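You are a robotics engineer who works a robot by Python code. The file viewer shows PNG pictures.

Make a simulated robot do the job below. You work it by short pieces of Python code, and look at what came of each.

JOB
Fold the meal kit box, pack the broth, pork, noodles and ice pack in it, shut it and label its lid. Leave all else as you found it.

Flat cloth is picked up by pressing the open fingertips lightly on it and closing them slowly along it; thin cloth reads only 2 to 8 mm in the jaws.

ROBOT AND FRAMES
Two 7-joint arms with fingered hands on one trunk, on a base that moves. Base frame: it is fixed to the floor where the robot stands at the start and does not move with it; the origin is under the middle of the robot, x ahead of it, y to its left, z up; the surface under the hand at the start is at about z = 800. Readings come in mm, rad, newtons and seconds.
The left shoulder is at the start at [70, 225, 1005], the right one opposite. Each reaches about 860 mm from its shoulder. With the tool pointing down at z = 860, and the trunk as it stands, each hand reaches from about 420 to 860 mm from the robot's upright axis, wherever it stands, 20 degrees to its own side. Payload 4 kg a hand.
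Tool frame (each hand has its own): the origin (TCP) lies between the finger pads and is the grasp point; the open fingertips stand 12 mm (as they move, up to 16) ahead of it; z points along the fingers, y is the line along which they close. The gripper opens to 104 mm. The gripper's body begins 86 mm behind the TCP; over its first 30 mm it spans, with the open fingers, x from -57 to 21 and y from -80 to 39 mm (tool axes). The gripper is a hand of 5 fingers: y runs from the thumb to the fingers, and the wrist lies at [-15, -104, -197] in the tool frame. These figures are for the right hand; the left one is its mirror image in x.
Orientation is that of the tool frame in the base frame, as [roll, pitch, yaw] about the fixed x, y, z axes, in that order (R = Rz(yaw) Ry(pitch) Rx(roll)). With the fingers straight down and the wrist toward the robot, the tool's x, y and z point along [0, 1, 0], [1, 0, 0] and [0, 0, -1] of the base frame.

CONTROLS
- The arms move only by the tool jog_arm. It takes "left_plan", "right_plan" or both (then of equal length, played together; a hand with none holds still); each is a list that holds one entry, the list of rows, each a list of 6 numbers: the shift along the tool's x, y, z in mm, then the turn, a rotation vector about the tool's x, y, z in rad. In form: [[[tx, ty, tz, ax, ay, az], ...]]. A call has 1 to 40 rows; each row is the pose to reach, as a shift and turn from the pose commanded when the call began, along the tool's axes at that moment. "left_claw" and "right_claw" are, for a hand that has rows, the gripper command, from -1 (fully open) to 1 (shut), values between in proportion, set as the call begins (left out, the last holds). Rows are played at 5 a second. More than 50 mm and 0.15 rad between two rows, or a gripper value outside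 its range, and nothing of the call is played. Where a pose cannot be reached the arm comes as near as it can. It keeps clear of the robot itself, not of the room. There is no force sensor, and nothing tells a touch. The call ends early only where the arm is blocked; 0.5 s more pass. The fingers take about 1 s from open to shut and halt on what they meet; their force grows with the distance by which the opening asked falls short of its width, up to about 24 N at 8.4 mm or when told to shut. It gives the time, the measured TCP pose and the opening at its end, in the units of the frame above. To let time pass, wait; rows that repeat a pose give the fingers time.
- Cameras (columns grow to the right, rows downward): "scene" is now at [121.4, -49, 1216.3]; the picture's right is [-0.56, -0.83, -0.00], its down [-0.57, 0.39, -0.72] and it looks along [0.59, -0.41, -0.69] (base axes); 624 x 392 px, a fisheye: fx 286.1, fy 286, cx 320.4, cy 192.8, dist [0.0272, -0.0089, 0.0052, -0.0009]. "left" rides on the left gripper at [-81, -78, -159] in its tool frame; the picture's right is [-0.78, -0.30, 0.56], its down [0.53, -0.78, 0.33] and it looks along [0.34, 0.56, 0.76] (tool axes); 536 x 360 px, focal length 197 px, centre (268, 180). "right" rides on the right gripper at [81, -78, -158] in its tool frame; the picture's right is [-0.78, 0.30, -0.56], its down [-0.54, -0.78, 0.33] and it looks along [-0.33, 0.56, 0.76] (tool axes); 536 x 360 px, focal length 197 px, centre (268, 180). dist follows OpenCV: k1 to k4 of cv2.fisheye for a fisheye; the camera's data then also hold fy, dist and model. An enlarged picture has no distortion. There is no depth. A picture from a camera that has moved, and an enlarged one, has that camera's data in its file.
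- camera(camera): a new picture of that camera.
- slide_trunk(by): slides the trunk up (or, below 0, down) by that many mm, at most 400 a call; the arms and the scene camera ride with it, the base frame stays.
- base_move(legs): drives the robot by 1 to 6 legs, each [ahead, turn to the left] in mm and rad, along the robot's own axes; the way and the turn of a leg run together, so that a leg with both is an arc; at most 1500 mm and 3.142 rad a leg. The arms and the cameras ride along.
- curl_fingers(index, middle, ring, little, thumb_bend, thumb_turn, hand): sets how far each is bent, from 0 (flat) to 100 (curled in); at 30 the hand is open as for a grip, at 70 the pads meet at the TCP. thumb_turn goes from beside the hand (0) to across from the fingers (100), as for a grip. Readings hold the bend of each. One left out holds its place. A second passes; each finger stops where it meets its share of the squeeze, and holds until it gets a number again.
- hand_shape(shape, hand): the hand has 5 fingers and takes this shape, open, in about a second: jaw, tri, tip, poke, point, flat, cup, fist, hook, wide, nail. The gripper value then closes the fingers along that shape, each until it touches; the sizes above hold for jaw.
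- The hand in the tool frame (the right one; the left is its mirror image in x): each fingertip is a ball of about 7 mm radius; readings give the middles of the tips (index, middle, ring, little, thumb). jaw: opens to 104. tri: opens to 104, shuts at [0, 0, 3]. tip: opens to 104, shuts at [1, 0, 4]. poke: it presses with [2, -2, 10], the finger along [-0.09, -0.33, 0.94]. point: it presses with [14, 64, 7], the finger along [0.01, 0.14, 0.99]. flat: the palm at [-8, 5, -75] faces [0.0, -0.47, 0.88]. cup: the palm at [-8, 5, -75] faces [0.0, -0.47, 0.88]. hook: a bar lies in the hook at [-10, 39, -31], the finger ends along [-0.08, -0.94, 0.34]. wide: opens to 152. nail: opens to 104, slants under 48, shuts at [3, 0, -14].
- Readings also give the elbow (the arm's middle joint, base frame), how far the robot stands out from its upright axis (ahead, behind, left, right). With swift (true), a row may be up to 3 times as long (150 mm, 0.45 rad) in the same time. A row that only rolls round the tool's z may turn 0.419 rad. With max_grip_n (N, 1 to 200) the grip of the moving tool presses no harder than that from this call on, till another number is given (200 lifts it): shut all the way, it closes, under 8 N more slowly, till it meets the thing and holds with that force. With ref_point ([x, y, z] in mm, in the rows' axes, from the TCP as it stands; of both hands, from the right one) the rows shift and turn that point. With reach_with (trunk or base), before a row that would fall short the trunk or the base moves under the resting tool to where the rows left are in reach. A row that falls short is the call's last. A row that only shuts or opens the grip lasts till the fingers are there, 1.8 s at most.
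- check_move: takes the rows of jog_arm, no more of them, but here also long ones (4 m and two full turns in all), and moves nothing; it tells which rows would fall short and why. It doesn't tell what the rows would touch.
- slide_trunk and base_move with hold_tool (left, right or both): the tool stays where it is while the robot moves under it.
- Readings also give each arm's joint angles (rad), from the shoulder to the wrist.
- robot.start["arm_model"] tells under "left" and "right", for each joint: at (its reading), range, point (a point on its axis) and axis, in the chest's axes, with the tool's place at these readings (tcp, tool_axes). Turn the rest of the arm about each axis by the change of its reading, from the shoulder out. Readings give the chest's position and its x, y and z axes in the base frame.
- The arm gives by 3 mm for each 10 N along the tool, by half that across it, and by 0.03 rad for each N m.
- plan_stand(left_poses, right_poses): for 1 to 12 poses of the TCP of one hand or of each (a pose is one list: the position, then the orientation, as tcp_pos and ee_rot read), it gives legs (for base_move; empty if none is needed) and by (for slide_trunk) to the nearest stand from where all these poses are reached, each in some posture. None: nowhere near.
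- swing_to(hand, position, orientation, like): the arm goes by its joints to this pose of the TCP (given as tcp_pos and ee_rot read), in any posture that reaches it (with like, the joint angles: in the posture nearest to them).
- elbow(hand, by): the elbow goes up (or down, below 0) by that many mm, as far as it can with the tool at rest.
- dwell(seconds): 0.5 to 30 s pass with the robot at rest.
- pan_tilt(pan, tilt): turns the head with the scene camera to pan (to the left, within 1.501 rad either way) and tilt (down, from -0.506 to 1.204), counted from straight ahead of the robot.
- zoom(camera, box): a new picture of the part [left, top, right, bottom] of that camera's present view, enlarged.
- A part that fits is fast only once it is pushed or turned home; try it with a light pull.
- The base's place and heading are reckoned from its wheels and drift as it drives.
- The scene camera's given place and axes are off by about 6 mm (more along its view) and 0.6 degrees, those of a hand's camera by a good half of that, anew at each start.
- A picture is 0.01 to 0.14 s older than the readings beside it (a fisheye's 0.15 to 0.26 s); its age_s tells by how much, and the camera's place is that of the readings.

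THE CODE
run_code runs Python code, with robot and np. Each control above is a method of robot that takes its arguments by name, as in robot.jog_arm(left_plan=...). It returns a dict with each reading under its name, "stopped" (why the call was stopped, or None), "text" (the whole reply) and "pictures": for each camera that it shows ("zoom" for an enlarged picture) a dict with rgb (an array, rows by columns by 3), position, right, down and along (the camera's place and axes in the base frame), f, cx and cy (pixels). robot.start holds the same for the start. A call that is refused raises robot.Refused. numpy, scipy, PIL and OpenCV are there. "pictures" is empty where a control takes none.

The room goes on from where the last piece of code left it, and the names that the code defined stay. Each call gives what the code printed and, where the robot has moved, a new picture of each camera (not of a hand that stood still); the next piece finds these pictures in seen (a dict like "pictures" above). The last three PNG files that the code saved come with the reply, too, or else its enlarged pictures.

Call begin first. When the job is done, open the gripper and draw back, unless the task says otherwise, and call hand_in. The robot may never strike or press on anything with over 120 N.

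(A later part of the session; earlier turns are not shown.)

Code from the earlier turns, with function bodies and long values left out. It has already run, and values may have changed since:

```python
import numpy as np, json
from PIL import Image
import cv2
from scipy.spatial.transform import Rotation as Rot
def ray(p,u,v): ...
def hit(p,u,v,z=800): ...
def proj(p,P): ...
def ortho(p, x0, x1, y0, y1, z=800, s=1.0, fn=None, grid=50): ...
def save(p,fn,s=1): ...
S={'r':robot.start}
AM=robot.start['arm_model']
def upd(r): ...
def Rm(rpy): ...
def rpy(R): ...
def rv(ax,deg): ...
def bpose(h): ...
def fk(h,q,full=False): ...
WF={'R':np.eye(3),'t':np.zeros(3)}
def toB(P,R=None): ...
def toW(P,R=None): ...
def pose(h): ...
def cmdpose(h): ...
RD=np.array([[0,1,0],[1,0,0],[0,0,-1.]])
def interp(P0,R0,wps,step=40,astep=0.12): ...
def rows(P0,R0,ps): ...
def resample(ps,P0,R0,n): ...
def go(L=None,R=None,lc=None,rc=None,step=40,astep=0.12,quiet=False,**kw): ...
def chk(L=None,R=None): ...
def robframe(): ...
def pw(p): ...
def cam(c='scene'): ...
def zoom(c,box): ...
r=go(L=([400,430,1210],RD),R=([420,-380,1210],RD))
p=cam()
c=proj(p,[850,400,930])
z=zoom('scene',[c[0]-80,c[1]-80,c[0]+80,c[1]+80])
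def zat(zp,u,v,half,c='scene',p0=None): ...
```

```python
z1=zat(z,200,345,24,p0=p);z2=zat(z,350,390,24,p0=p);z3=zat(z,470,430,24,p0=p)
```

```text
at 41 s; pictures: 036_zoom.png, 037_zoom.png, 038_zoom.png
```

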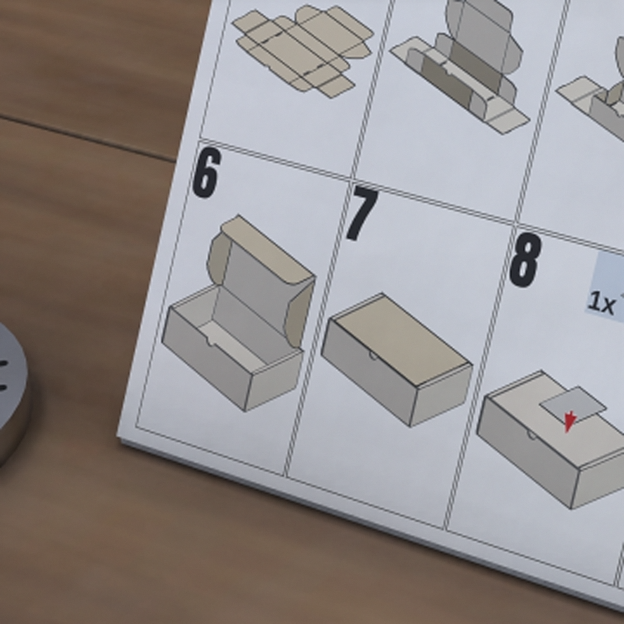

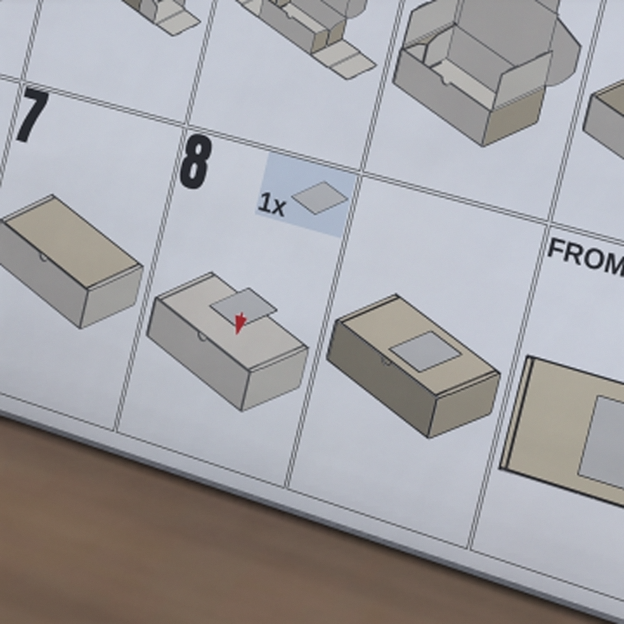

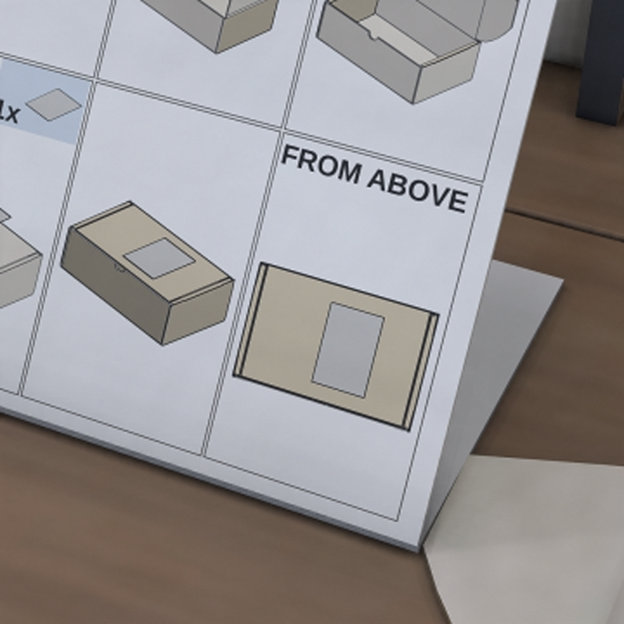

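```python
upd(robot.pan_tilt(pan=0,tilt=0.85))
p=cam();print(p['position'])
def zw(P,half,c='scene',p0=None):
    p0=p0 or cam(c);c0=proj(p0,P);H,W=p0['rgb'].shape[:2]
    u=min(max(c0[0],half),W-half);v=min(max(c0[1],half),H-half)
    return zoom(c,[round(u-half),round(v-half),round(u+half),round(v+half)])
zA=zw([560,170,800],80,p0=p);zB=zw([560,-170,800],80,p0=p);zC=zw([820,0,800],80,p0=p)
ortho(zA,370,740,-20,340,z=803,s=2.5,fn='a.png',grid=50)
ortho(zB,370,740,-340,20,z=803,s=2.5,fn='b.png',grid=50)
ortho(zC,620,1000,-220,220,z=803,s=2.2,fn='c.png',grid=50)
```

```text
[ 132.8    1.  1379.9]
at 42 s; pictures: scene, a.png, b.png, c.png
```

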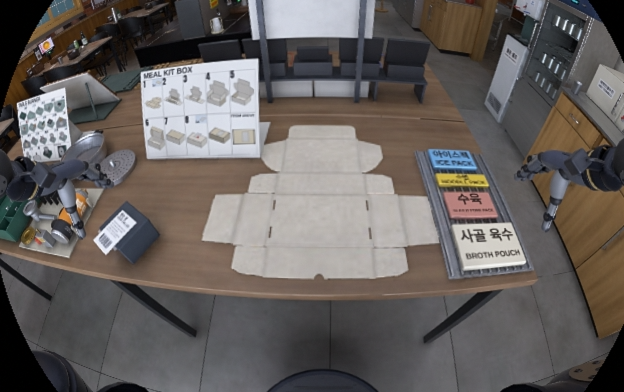

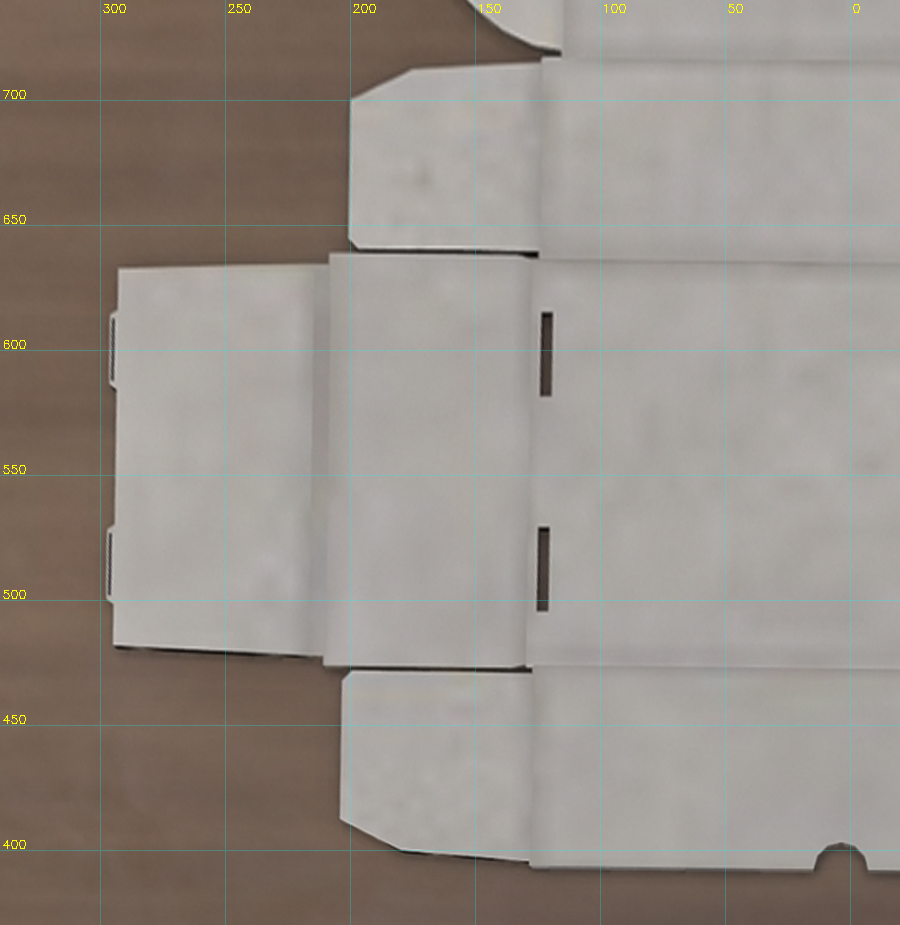

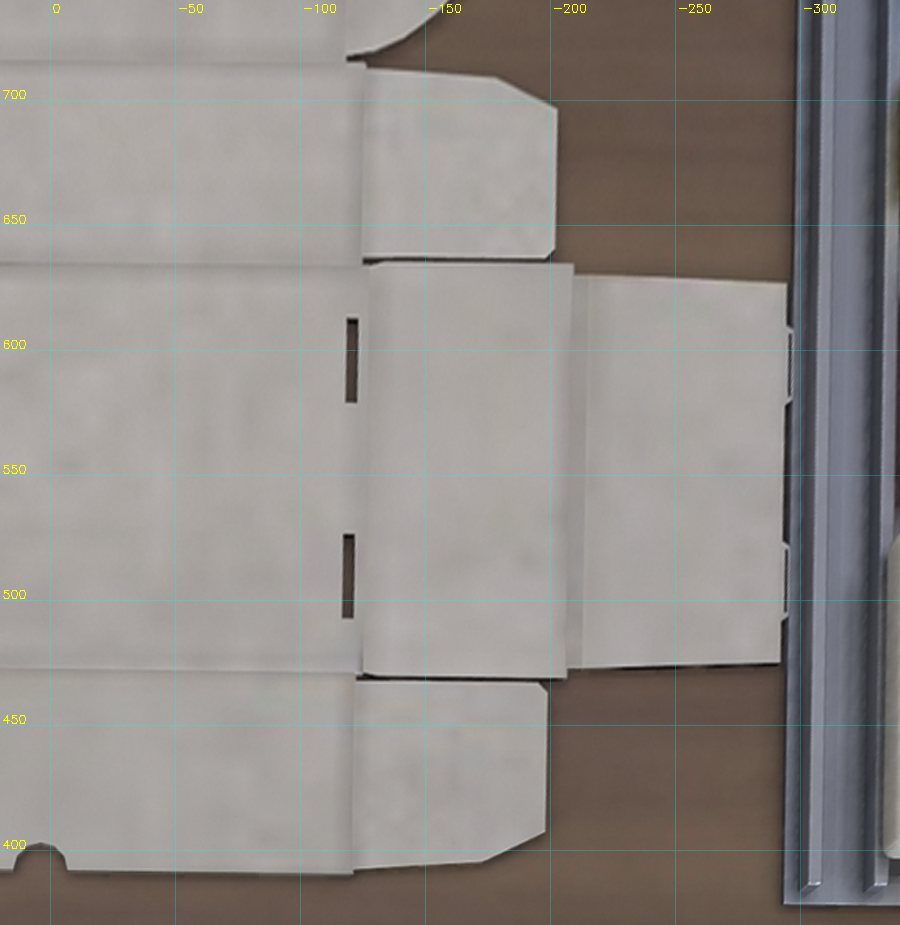

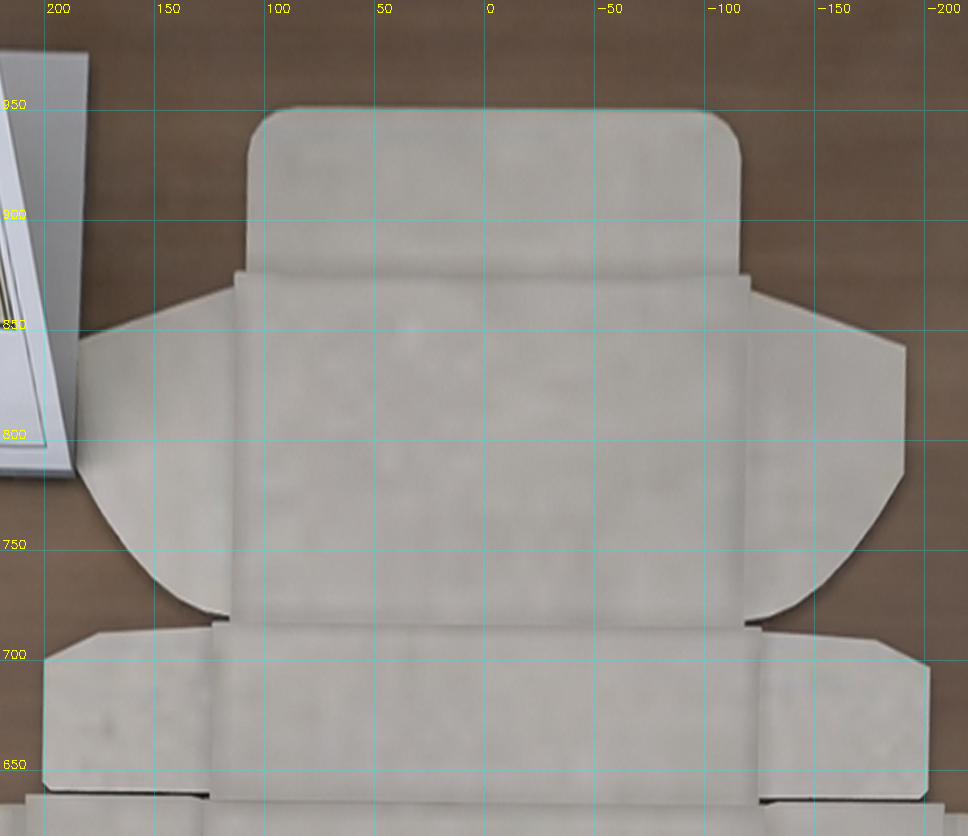

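```python
r=go(L=([520,430,1060],RD),R=([520,-400,1060],RD))
r=upd(robot.slide_trunk(by=-230,hold_tool='both'));CMD={'left':None,'right':None}
print(pose('left')[0],pose('right')[0],toW(r['left_elbow']),toW(r['right_elbow']),r['chest position'])
upd(robot.pan_tilt(pan=0,tilt=0.6))
p=cam();print(p['position'])
zA=zw([480,230,800],50,p0=p);zB=zw([480,-230,800],50,p0=p);zC=zw([750,-150,800],50,p0=p)
```

```text
left at [ 519.4  430.2 1057.7] err [-0.6  0.2 -2.3] ang 0.3 w 103.6 q [1.1, 1.4, -0.78, 1.86, 1.33, -1.32, 0.42]
right at [ 519.7 -399.7 1057. ] err [-0.3  0.3 -3. ] ang 0.4 w 103.8 q [-0.25, 2.05, 0.18, 1.91, 1.64, -0.76, 0.57]
[ 516.9  429.  1059.5] [ 518.  -399.9 1058.9] [253.5 497.4 997.8] [ 122.7 -467.3 1163.3] [1140.0, 280.5, 944.7]
[ 144.     1.  1171.1]
at 49 s; pictures: scene, right, left, 049_zoom.png, 050_zoom.png, 051_zoom.png
```

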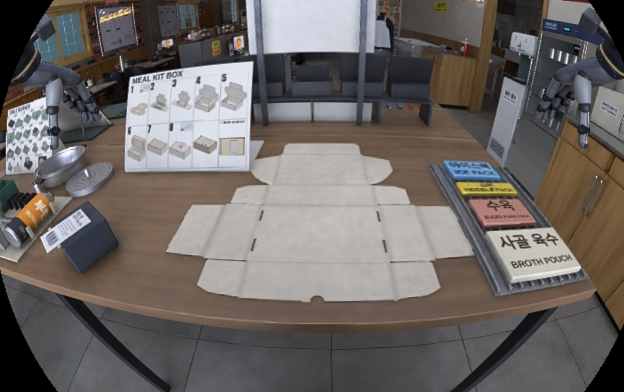

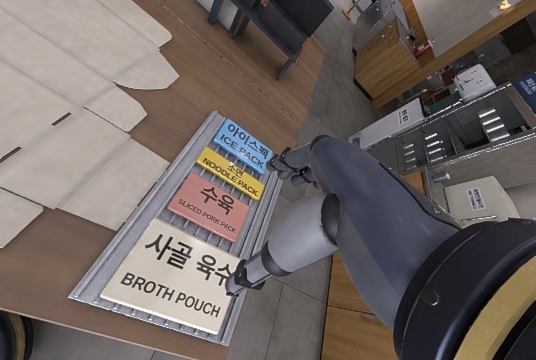

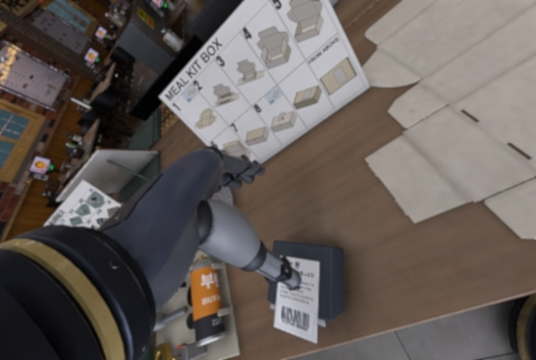

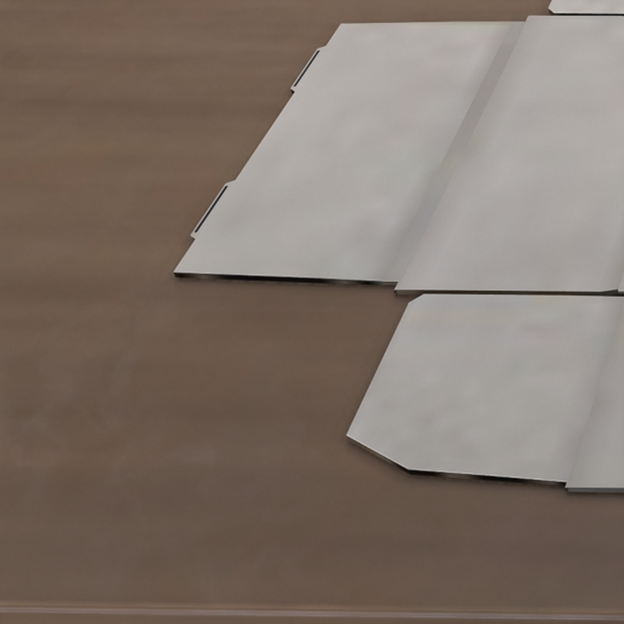

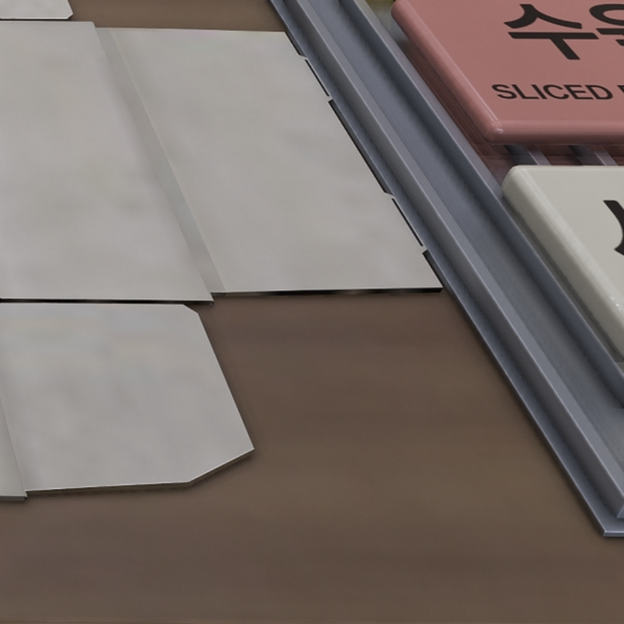

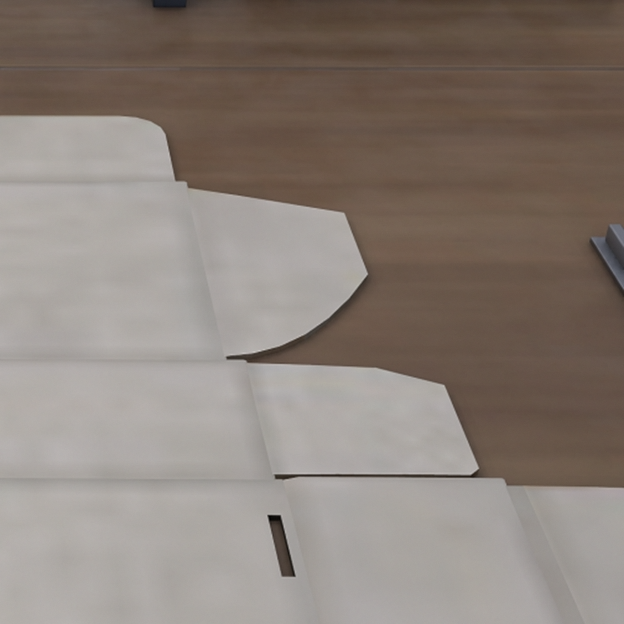

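```python
r=upd(robot.slide_trunk(by=130,hold_tool='both'));CMD={'left':None,'right':None}
Rs=rv([0,0,1],90)@RD
chk(R=([520,-40,1000],Rs))
r=go(R=([520,-40,1000],Rs))
r=upd(robot.hand_shape(shape='nail',hand='right'));print(r['right_fingertips'],r['right_bend'],r['right_grip_width'])
p=cam()
zA=zw(pose('right')[0]+[0,-20,50],60,p0=p)
```

```text
right hand would fall short: row 1 (row 1: joint 1, 2 at its end (1 is at the shoulder); short by 5.0 mm and 0.017 rad; another posture of the arm reaches the last pose; with reach_with the robot looks for a place from which the rows are in reach)
right fingertips at the last pose, as now bent (base frame): [[963.0, -202.0, 997.0], [957.0, -218.0, 996.0], [951.0, -234.0, 1000.0], [943.0, -247.0, 1019.0], [852.0, -164.0, 998.0]]
right at [ 516.8  -43.8 1000.2] err [-3.2 -3.8  0.2] ang 0.8 w 103.8 q [-1.16, 2.56, 1.35, 1.56, 2.32, -1.07, -0.71]
[[0.0, 58.2, 2.0], [-9.4, -4.1, -45.3], [-25.4, -7.3, -53.2], [-36.3, -9.0, -55.9], [-0.2, -59.9, 2.1]] [31.0, 92.0, 93.0, 92.0, 33.0, 97.0] 98.8
at 56 s; pictures: scene, right, 058_zoom.png
```

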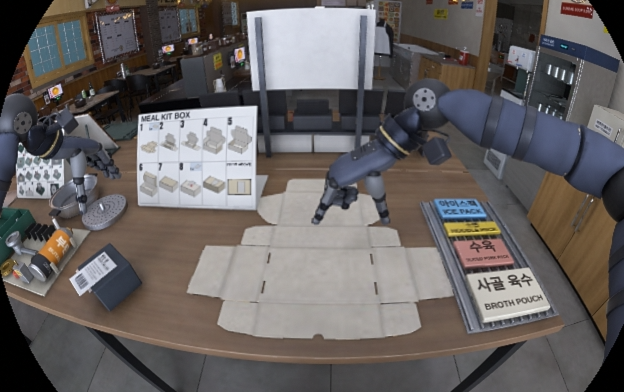

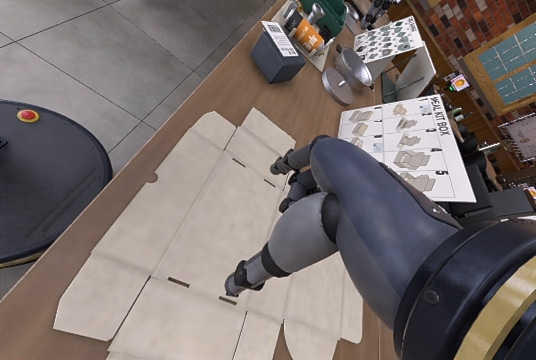

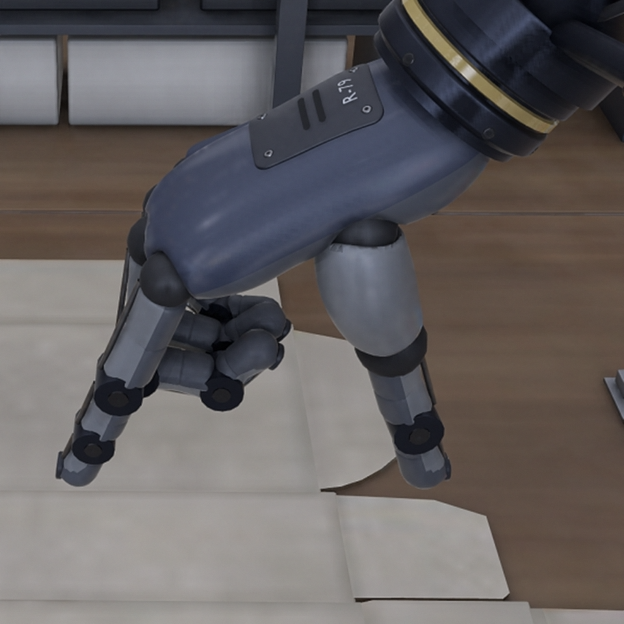

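```python
def grip(h,v,n=1,**kw):
    a={h+'_plan':[[[0,0,0,0,0,0]]*n],h+'_claw':v};a.update(kw)
    return upd(robot.jog_arm(**a))
for v in [-0.5,0,0.3,0.6,1.0]:
    r=grip('right',v,2);print(v,r['right_grip_width'],r['right_fingertips'][0],r['right_fingertips'][4],r['right_bend'])
    if v in (0.3,0.6,1.0):
        zA=zw(pose('right')[0]+[0,0,15],26)
```

```text
-0.5 77.7 [0.7, 45.5, 2.9] [-0.1, -47.2, 2.7] [40.0, 93.0, 95.0, 96.0, 39.0, 99.0]
0 52.7 [0.9, 32.8, -11.0] [0.0, -33.7, -11.7] [56.0, 93.0, 95.0, 96.0, 38.0, 100.0]
0.3 36.2 [2.3, 25.5, -14.0] [1.5, -25.3, -15.2] [67.0, 93.0, 95.0, 96.0, 46.0, 100.0]
0.6 21.3 [1.3, 18.1, -13.3] [2.0, -18.2, -15.4] [72.0, 93.0, 95.0, 96.0, 50.0, 100.0]
1.0 0.1 [5.2, 2.4, -14.0] [3.2, -6.7, -14.6] [77.0, 94.0, 96.0, 97.0, 50.0, 100.0]
at 64 s; pictures: scene, right, 064_zoom.png, 067_zoom.png, 070_zoom.png
```

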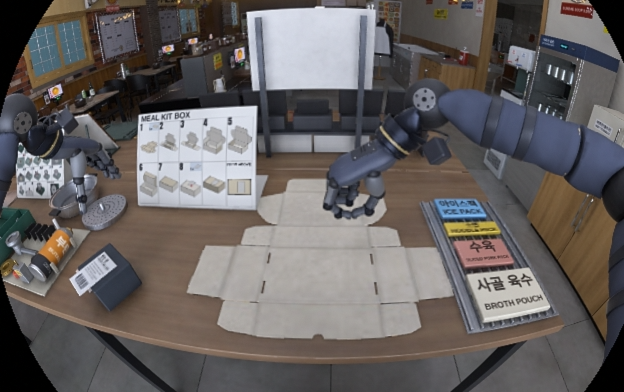

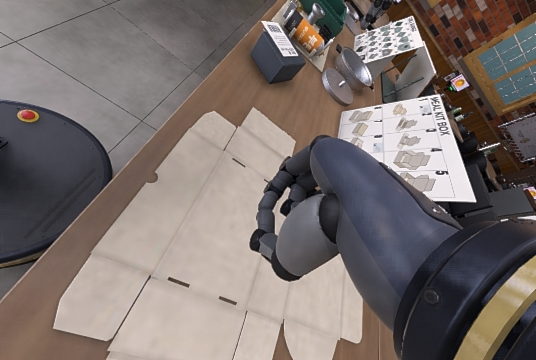

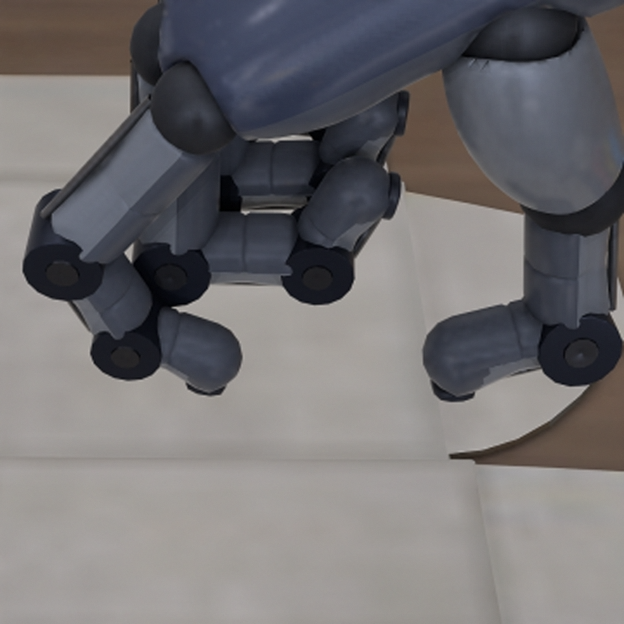

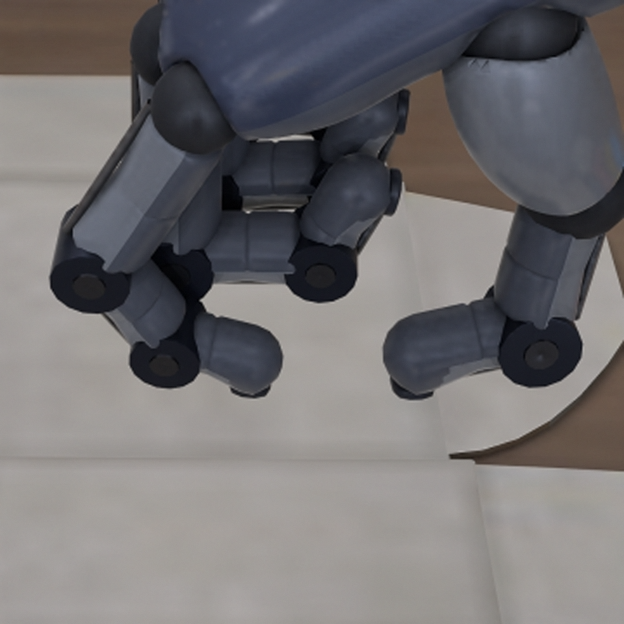

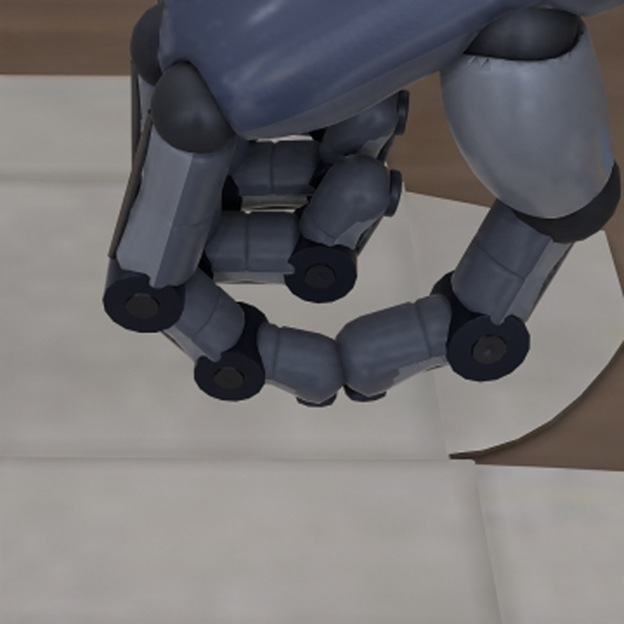

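```python
ims=[]
def snap(P,half=55):
    z=zw(P,half);return z['rgb']
for sh in ['poke','point','flat','jaw']:
    r=upd(robot.hand_shape(shape=sh,hand='right'));print(sh,r['right_fingertips'],r['right_bend'],r['right_grip_width'])
    ims.append(snap(pose('right')[0]+[0,0,50]))
r=grip('right',1,2);print('jaw shut',r['right_fingertips'],r['right_bend']);ims.append(snap(pose('right')[0]+[0,0,50]))
r=upd(robot.curl_fingers(index=0,middle=100,ring=100,little=100,thumb_bend=0,thumb_turn=0,hand='right'));print(r['right_fingertips'],r['right_bend']);ims.append(snap(pose('right')[0]+[0,0,50]))
def sheet(ims,fn,nc=3,sz=460):
    ims=[cv2.resize(i,(sz,int(sz*i.shape[0]/i.shape[1])),interpolation=cv2.INTER_AREA) for i in ims]
    hh=max(i.shape[0] for i in ims);ims=[np.pad(i,((0,hh-i.shape[0]),(0,0),(0,0))) for i in ims]
    while len(ims)%nc: ims.append(np.zeros_like(ims[0]))
    Image.fromarray(np.vstack([np.hstack(ims[i:i+nc]) for i in range(0,len(ims),nc)])).save(fn)
sheet(ims,'s.png')
for b in [0,10,20,30,40,50,60,70,80]:
    r=upd(robot.curl_fingers(index=b,middle=b,ring=b,little=b,hand='right'));print(b,r['right_fingertips'])
r=upd(robot.curl_fingers(index=0,middle=0,ring=0,little=0,hand='right'))
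for tt in [0,50,100]:
  for b in [0,30,60,90]:
    r=upd(robot.curl_fingers(thumb_bend=b,thumb_turn=tt,hand='right'));print(tt,b,r['right_fingertips'][4])
```

```text
poke [[2.0, 4.6, 4.0], [-9.1, -3.1, -41.6], [-25.0, -6.8, -50.4], [-38.4, -8.0, -56.5], [12.0, 0.7, -38.7]] [68.0, 90.0, 92.0, 93.0, 100.0, 92.0] 0.1
point [[13.2, 59.6, 2.1], [-9.3, -6.7, -53.8], [-25.5, -10.4, -58.0], [-36.8, -10.3, -61.7], [18.3, 32.3, -27.5]] [28.0, 98.0, 97.0, 97.0, 98.0, 58.0] 0.1
flat [[10.5, 91.4, -18.2], [-9.9, 98.8, -12.6], [-32.3, 88.6, -13.6], [-56.0, 67.8, -29.0], [42.3, 56.4, -47.9]] [3.0, 5.0, 9.0, 13.0, 33.0, 15.0] 0.1
jaw [[5.6, 58.4, 3.4], [-11.1, 62.6, 3.8], [-28.0, 66.2, -2.0], [-44.3, 59.4, -21.0], [9.6, -52.5, 3.7]] [30.0, 27.0, 25.0, 26.0, 33.0, 92.0] 99.3
jaw shut [[6.3, 3.6, 3.7], [-12.1, 1.5, 2.0], [-27.3, 4.1, 0.3], [-43.0, 6.0, -12.0], [-1.0, -0.3, 0.8]] [70.0, 72.0, 71.0, 71.0, 73.0, 100.0]
[[7.4, 40.3, 7.4], [-10.7, -20.9, -22.0], [-22.7, -24.6, -26.3], [-33.9, -19.2, -31.2], [33.4, -76.4, -11.3]] [41.0, 84.0, 84.0, 84.0, 7.0, 74.0]
0 [[6.5, 50.7, 4.7], [-9.9, 19.6, 5.9], [-26.6, 14.7, 2.4], [-37.8, 17.2, -12.0], [83.3, -68.0, -41.1]]
10 [[8.8, 63.4, 0.9], [-10.2, 78.6, -1.3], [-29.4, 70.7, -4.0], [-48.0, 63.7, -23.9], [105.4, -50.6, -80.9]]
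20 [[7.0, 70.4, -1.8], [-11.7, 75.8, -0.4], [-28.7, 74.7, -5.4], [-46.3, 65.5, -24.6], [108.1, -43.3, -88.1]]
30 [[6.6, 58.6, 2.8], [-11.3, 60.5, 3.7], [-26.7, 59.8, 0.4], [-44.0, 56.2, -18.9], [108.1, -43.3, -88.1]]
40 [[5.7, 48.0, 3.9], [-10.6, 45.3, 3.8], [-26.9, 46.7, -0.1], [-42.4, 48.3, -14.1], [107.0, -43.7, -88.2]]
50 [[5.7, 34.7, 4.4], [-11.1, 32.8, 4.3], [-27.4, 34.3, 0.2], [-44.7, 43.4, -13.7], [107.6, -43.7, -88.9]]
60 [[5.6, 20.4, 4.2], [-11.3, 20.1, 4.5], [-28.3, 20.8, -0.7], [-43.5, 39.3, -11.1], [107.6, -43.7, -88.9]]
70 [[5.7, 7.2, 3.8], [-11.3, 6.8, 3.9], [-27.2, 8.6, -0.3], [-41.9, 26.8, -8.4], [107.6, -43.7, -88.9]]
80 [[4.6, -5.5, -4.7], [-10.1, -9.4, -14.4], [-24.9, -10.4, -17.8], [-41.3, 18.3, -9.2], [107.6, -43.7, -88.9]]
0 0 [106.7, -44.8, -88.8]
0 30 [107.9, -28.3, -79.9]
0 60 [96.0, 5.0, -67.2]
0 90 [62.2, 37.8, -54.2]
50 0 [75.3, -63.4, -28.0]
50 30 [70.7, -55.7, -20.4]
50 60 [68.3, -39.1, -14.4]
50 90 [45.5, 22.9, -22.7]
100 0 [74.2, -68.1, -29.6]
100 30 [12.0, -61.3, 0.6]
100 60 [-2.7, -35.5, 6.1]
100 90 [3.2, 8.8, -0.6]
at 101 s; pictures: scene, right, s.png
```

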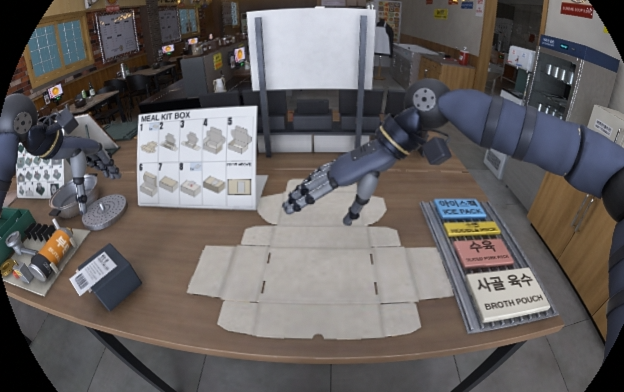

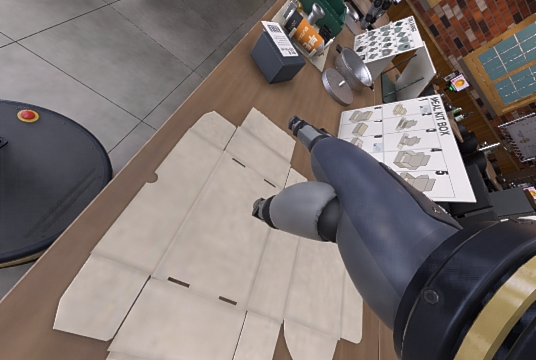

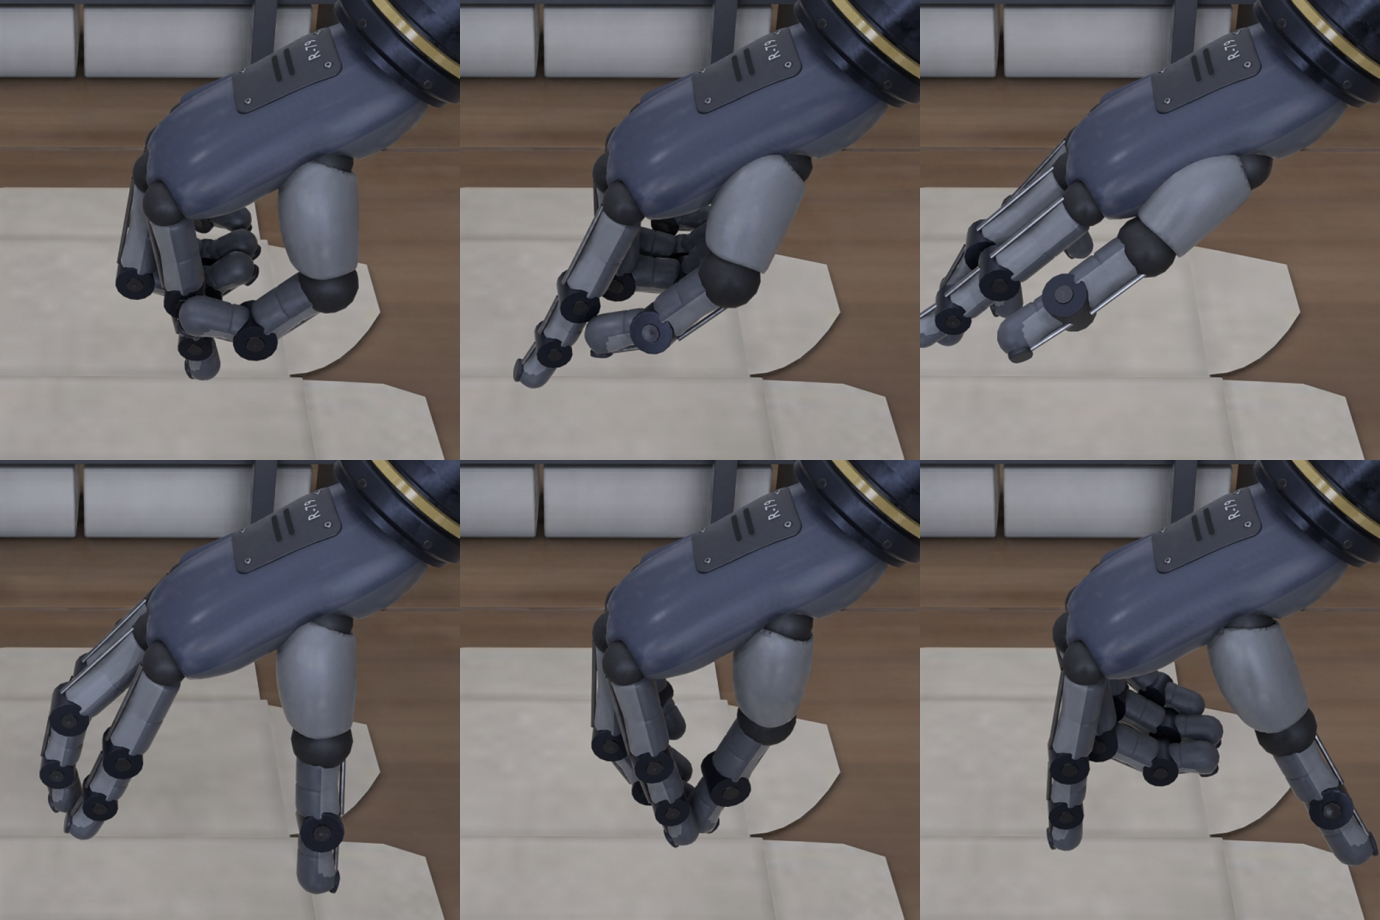

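```python
def shape(h,s,wait=1.0):
    r=upd(robot.hand_shape(shape=s,hand=h))
    if wait: r=upd(robot.dwell(seconds=wait))
    return r
def tips(h):
    P,R=pose(h);return P+np.array(S['r'][h+'_fingertips'])@R.T
def mv(h,w,c=None,**kw):
    return go(L=w,lc=c,**kw) if h=='left' else go(R=w,rc=c,**kw)
shape('right','poke');shape('left','poke')
CMD['right']=None
go(R=([500,-200,950],RD),L=([520,330,950],RD))
upd(robot.slide_trunk(by=60,hold_tool='both'));CMD={'left':None,'right':None}
go(R=([430,-245,830],RD),L=([430,260,830],RD))
print(S['r']['right_fingertips'],S['r']['left_fingertips'])
for z in [820,816,814,812,810,808,806]:
    go(R=([430,-245,z],RD),L=([430,260,z],RD),quiet=True)
    print(z,pose('right')[0],tips('right')[0],'|',pose('left')[0],tips('left')[0])
    if pose('right')[0][2]-z>2.5 or pose('left')[0][2]-z>2.5: break
```

```text
left at [521.2 330.5 948.8] err [ 1.2  0.5 -1.2] ang 0.1 w 0.0 q [1.13, 1.21, -0.81, 2.02, 1.16, -1.46, 0.7]
right at [ 503.3 -200.6  951.9] err [ 3.3 -0.6  1.9] ang 0.5 w 0.0 q [-0.62, 2.37, 0.68, 2.16, 1.35, -0.89, 1.36]
left at [431.  257.  830.8] err [ 1.  -3.   0.8] ang 0.4 w 0.0 q [0.69, 1.24, -1.04, 2.36, 0.58, -1.23, 1.17]
right at [ 427.6 -246.2  829.7] err [-2.4 -1.2 -0.3] ang 0.2 w 0.0 q [-1.01, 2.18, 0.44, 2.38, 0.46, -0.92, 1.87]
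[[2.2, 0.1, 3.2], [-8.9, -4.1, -46.9], [-24.6, -6.8, -55.0], [-37.8, -9.6, -60.9], [6.1, -2.7, -41.6]] [[-3.3, 0.1, 2.9], [8.9, -4.1, -47.1], [24.3, -6.3, -55.3], [37.1, -9.8, -61.8], [-5.1, -3.4, -41.4]]
820 [ 428.2 -247.2  820.8] [ 428.3 -245.   817.6] | [430.  258.1 820.7] [430.1 254.8 817.8]
816 [ 428.6 -247.6  817.1] [ 428.8 -245.4  813.9] | [430.7 258.2 817.4] [430.8 254.9 814.5]
814 [ 427.3 -246.7  815.2] [ 427.4 -244.5  812. ] | [430.5 258.1 814.5] [430.6 254.7 811.6]
812 [ 428.1 -245.7  813.7] [ 428.2 -243.5  810.5] | [431.3 258.4 813.1] [431.4 255.1 810.2]
810 [ 428.  -246.5  812.1] [ 428.1 -244.3  808.9] | [431.2 258.9 812.2] [431.3 255.6 809.3]
left at [431.2 257.5 811.8] err [ 1.2 -2.5  3.8] ang 0.5 w 0.0 q [0.65, 1.23, -1.06, 2.33, 0.52, -1.19, 1.18]
808 [ 429.3 -247.1  810.3] [ 429.4 -244.9  807.1] | [431.2 257.5 811.8] [431.3 254.2 808.9]
at 117 s; pictures: scene, right, left
```

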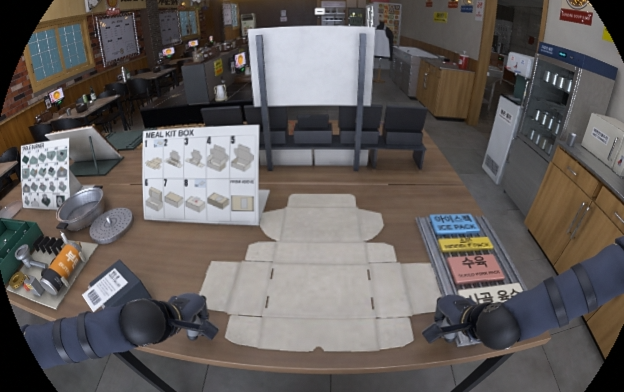

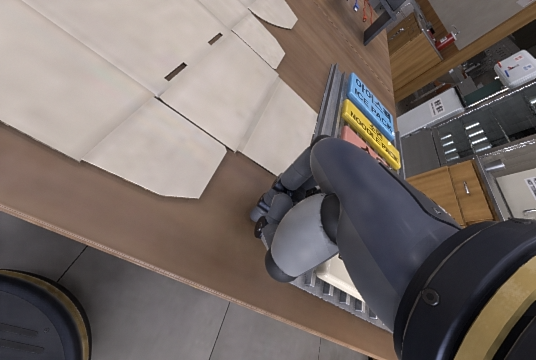

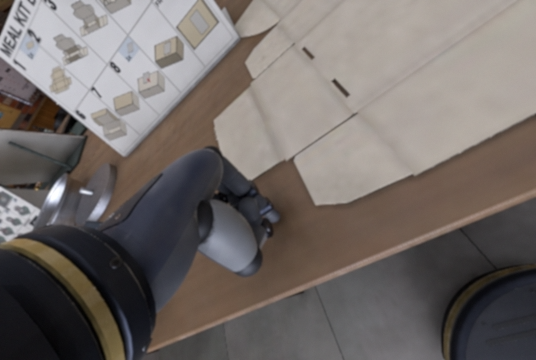

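```python
for z in [806,804]:
    go(R=([430,-245,z],RD),L=([430,260,z+1],RD),quiet=True)
    print(z,pose('right')[0],tips('right')[0],'|',pose('left')[0],tips('left')[0],S['r']['right_fingertips'][0],S['r']['left_fingertips'][0])
go(R=([480,-245,900],RD),L=([480,260,900],RD))
upd(robot.pan_tilt(pan=0,tilt=0.85))
```

```text
left at [431.2 257.4 811.3] err [ 1.2 -2.6  4.3] ang 0.5 w 0.0 q [0.65, 1.23, -1.06, 2.33, 0.52, -1.19, 1.18]
right at [ 430.3 -246.5  809.8] err [ 0.3 -1.5  3.8] ang 0.2 w 0.0 q [-1.07, 2.24, 0.41, 2.34, 0.38, -0.9, 1.96]
806 [ 430.3 -246.5  809.8] [ 428.2 -243.6  807.5] | [431.2 257.4 811.3] [430.  255.6 808. ] [2.9, -2.1, 2.3] [-1.7, -1.2, 3.3]
left at [431.1 257.6 809.2] err [ 1.1 -2.4  4.2] ang 0.6 w 0.0 q [0.65, 1.23, -1.06, 2.33, 0.52, -1.19, 1.18]
right at [ 430.2 -246.2  811.1] err [ 0.2 -1.2  7.1] ang 0.4 w 0.0 q [-1.07, 2.24, 0.41, 2.34, 0.38, -0.9, 1.96]
804 [ 430.2 -246.2  811.1] [ 428.5 -244.5  807.8] | [431.1 257.6 809.2] [430.5 255.6 806.1] [1.7, -1.8, 3.3] [-1.9, -0.6, 3.1]
left at [482.4 260.4 898.9] err [ 2.4  0.4 -1.1] ang 0.4 w 0.0 q [0.92, 1.16, -0.96, 2.25, 0.84, -1.36, 1.01]
right at [ 478.2 -248.4  901.9] err [-1.8 -3.4  1.9] ang 0.2 w 0.0 q [-0.71, 2.34, 0.36, 2.26, 0.84, -0.72, 1.71]
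at 121 s; pictures: scene, right, left
```

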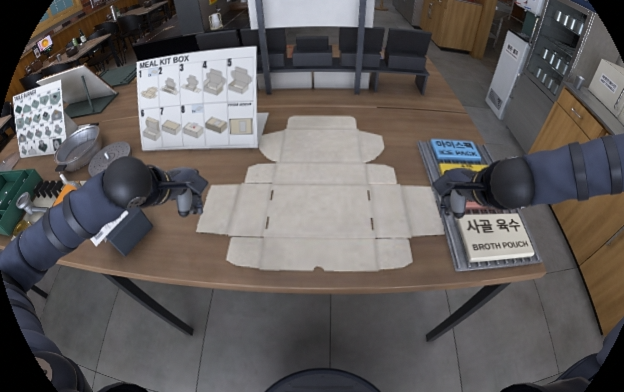

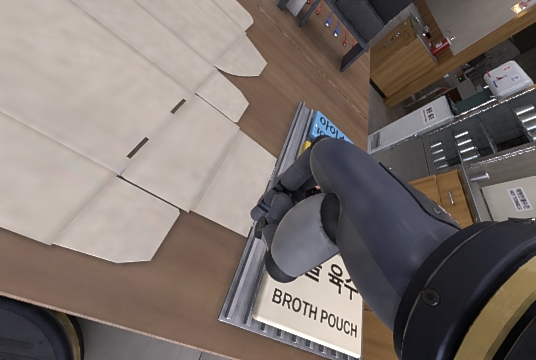

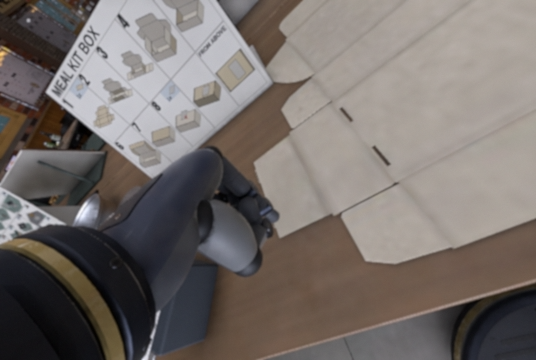

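```python
def sync(h,k=0.5):
    Pm,Rmm=bpose(h)
    if CMD[h] is None: return
    Pc,Rc=CMD[h];CMD[h]=(Pc+k*(Pm-Pc),Rc@Rot.from_rotvec(k*Rot.from_matrix(Rc.T@Rmm).as_rotvec()).as_matrix())
sync('left');sync('right')
p=cam();C=p['position'];print(C)
Pt=np.array([520,-60,1080.]);d=C-Pt;d/=np.linalg.norm(d)
yy=np.cross([0,0,1],-d);yy/=np.linalg.norm(yy)
Rv=np.stack([d,yy,np.cross(d,yy)],1);print(Rv)
chk(R=[([520,-150,1000],RD),(Pt,Rv)])
```

```text
[ 133.     0.9 1339.1]
[[-0.8  0.2 -0.5]
 [ 0.1  1.   0.1]
 [ 0.6 -0.  -0.8]]
right hand would fall short: row 2 (row 2: joint 1, 2 at its end (1 is at the shoulder); short by 20.0 mm and 0.244 rad; another posture of the arm reaches the last pose; with reach_with the robot looks for a place from which the rows are in reach)
right fingertips at the last pose, as now bent (base frame): [[892.0, -177.0, 1078.0], [869.0, -206.0, 1113.0], [858.0, -219.0, 1111.0], [849.0, -230.0, 1109.0], [878.0, -193.0, 1117.0]]
at 121 s; pictures: scene
```

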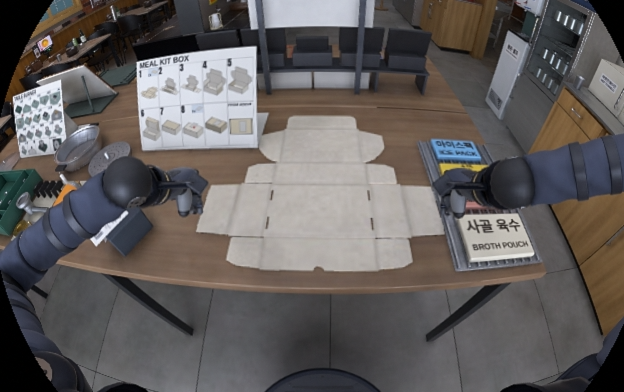

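```python
print(toW(S['r']['left_elbow']),toW(S['r']['right_elbow']))
go(R=([520,-230,980],RD))
r=upd(robot.elbow(hand='right',by=-220));print(r['right_joint angles'],toW(r['right_elbow']),pose('right')[0]);CMD['right']=None
chk(R=[(Pt,Rv)])
```

```text
[ 197.2  521.1 1053.9] [ 239.6 -456.7 1301.1]
right at [ 518.7 -228.9  979.7] err [-1.3  1.1 -0.3] ang 0.2 w 0.0 q [-0.66, 2.34, 0.58, 2.12, 1.28, -0.8, 1.34]
[-1.15, 2.1, 1.222, 2.119, 1.168, -1.183, 1.178] [ 241.2 -498.4 1197.6] [ 518.6 -228.7  979.5]
right hand would fall short: row 1 (row 1: joint 1, 2 at its end (1 is at the shoulder); short by 28.0 mm and 0.209 rad; another posture of the arm reaches the last pose; with reach_with the robot looks for a place from which the rows are in reach)
right fingertips at the last pose, as now bent (base frame): [[891.0, -177.0, 1078.0], [868.0, -206.0, 1114.0], [856.0, -220.0, 1112.0], [847.0, -231.0, 1110.0], [877.0, -193.0, 1117.0]]
at 123 s; pictures: scene, right
```

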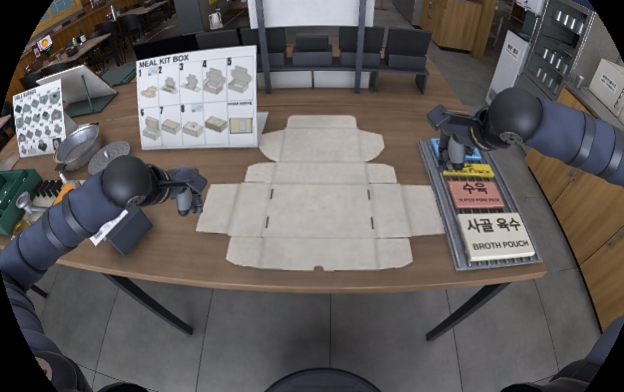

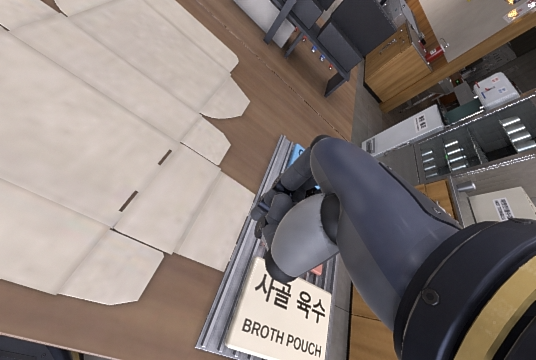

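```python
from scipy.optimize import least_squares
def chestW():
    r=S['r'];return toW(np.array(r['chest position']),np.array(r['chest axes']).T)
def ik(h,P,R,q0=None,chest=None,w0=0.02):
    Pc,Rc=chest or chestW();Pl=Rc.T@(np.asarray(P,float)-Pc);Rl=Rc.T@R
    rg=np.array(AM[h]['range']);q0=np.array(S['r'][h+'_joint angles'] if q0 is None else q0,float)
    def f(q):
        p,r=fk(h,q);return np.r_[(p-Pl)/100,Rot.from_matrix(r.T@Rl).as_rotvec()*2,w0*(q-q0)]
    s=least_squares(f,np.clip(q0,rg[:,0]+0.04,rg[:,1]-0.04),bounds=(rg[:,0]+0.03,rg[:,1]-0.03),max_nfev=60)
    p,r,pts,_=fk(h,s.x,True)
    return s.x,np.linalg.norm(p-Pl),np.degrees(np.linalg.norm(Rot.from_matrix(r.T@Rl).as_rotvec())),pts@Rc.T+Pc
def swing(h,P,R,like=None):
    Pb,Rb=toB(P,R);a=dict(hand=h,position=[float(x) for x in Pb],orientation=[float(x) for x in rpy(Rb)])
    if like is not None: a['like']=[float(x) for x in like]
    r=upd(robot.swing_to(**a));CMD[h]=(Pb,Rb)
    if r.get('stopped'): CMD[h]=None
    print(h,pose(h)[0],np.round(r[h+'_joint angles'],2).tolist(),'elbow',toW(r[h+'_elbow']));return r
go(R=([560,-230,1060],RD))
q,e,a,pts=ik('right',[560,-230,1060],RD,[1.1,1.16,-0.96,2.0,1.1,-1.4,0.8]);print(np.round(q,2).tolist(),e,a)
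swing('right',[560,-230,1060],RD,q)
chk(R=[(Pt,Rv)])
```

```text
right at [ 562.4 -229.2 1062.2] err [2.4 0.8 2.2] ang 0.4 w 0.0 q [-0.86, 2.25, 1.05, 1.89, 1.45, -1.12, 1.02]
[1.41, 0.87, -0.96, 1.9, 1.09, -1.67, 0.85] 0.008139645159254841 0.003836264742498687
right [ 560.5 -230.4 1060. ] [1.39, 0.86, -0.93, 1.9, 1.08, -1.68, 0.84] elbow [ 297.1 -463.8 1103.9]
every row is in reach
right fingertips at the last pose, as now bent (base frame): [[891.0, -176.0, 1079.0], [868.0, -205.0, 1114.0], [856.0, -218.0, 1112.0], [847.0, -230.0, 1110.0], [877.0, -192.0, 1118.0]]
at 129 s; pictures: scene, right
```

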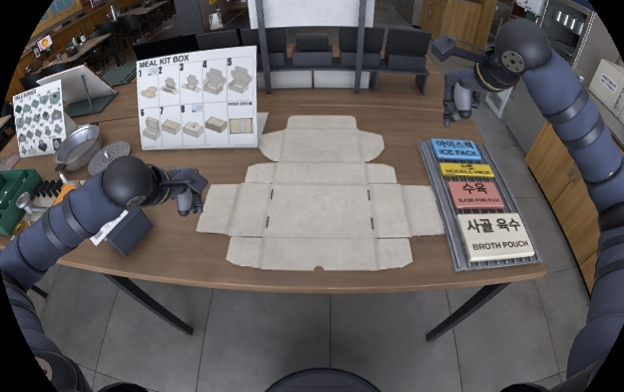

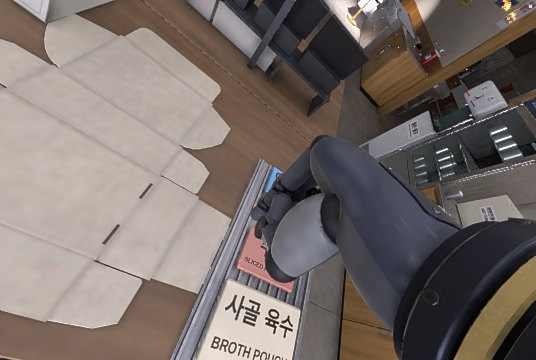

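```python
go(R=(Pt,Rv))
shape('right','nail');r=grip('right',0.3,5)
def toolview(h,half=28,c='scene',ctr=(0,0,-20),s=7,ext=65,xp=0):
    P,R=pose(h);z=zw(P+R@np.array(ctr),half,c)
    ys=np.arange(ctr[1]+ext,ctr[1]-ext,-1/s);zs=np.arange(ctr[2]-ext*0.6,ctr[2]+ext*0.6,1/s)
    Z,Y=np.meshgrid(zs,ys,indexing='ij');Q=P+np.stack([np.full_like(Y,xp),Y,Z],-1)@R.T
    uv=proj(z,Q).astype(np.float32);im=cv2.remap(np.ascontiguousarray(z['rgb']),uv[...,0],uv[...,1],cv2.INTER_CUBIC)
    im=np.clip(255*(im/255.)**0.6,0,255).astype(np.uint8)
    for t in np.array(S['r'][h+'_fingertips'])[[0,4]]:
        cv2.circle(im,(int((ys[0]-t[1])*s),int((t[2]-zs[0])*s)),7*s,(255,255,0),1)
    return im
print(r['right_fingertips'])
a=toolview('right',half=40)
r=upd(robot.curl_fingers(thumb_bend=0,thumb_turn=0,hand='right'));r=upd(robot.dwell(seconds=3));print(r['right_fingertips'],r['right_bend'])
b=toolview('right',half=40)
shape('right','nail');r=grip('right',0.3,5)
r=upd(robot.curl_fingers(index=0,hand='right'));r=upd(robot.dwell(seconds=3));print(r['right_fingertips'],r['right_bend'])
c=toolview('right',half=40)
Image.fromarray(np.vstack([a,b,c])).save('s.png')
```

```text
right at [ 520.4  -58.2 1080.8] err [0.4 1.8 0.8] ang 0.1 w 0.0 q [1.38, 0.32, -0.78, 1.12, 1.91, -1.85, -0.27]
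[[2.6, 24.8, -14.0], [-8.9, -4.1, -46.9], [-24.9, -6.9, -56.0], [-36.9, -7.5, -62.2], [0.3, -26.3, -14.6]]
[[2.6, 24.8, -14.0], [-8.9, -4.1, -46.9], [-24.9, -6.9, -56.0], [-36.9, -7.5, -62.2], [99.7, -56.1, -60.3]] [67.0, 93.0, 95.0, 96.0, 13.0, 20.0]
[[12.2, 97.4, -27.2], [-8.9, -4.1, -46.9], [-24.7, -6.7, -54.6], [-36.0, -6.8, -62.0], [2.2, -26.2, -14.0]] [0.0, 93.0, 95.0, 96.0, 44.0, 99.0]
at 150 s; pictures: scene, right, s.png
```

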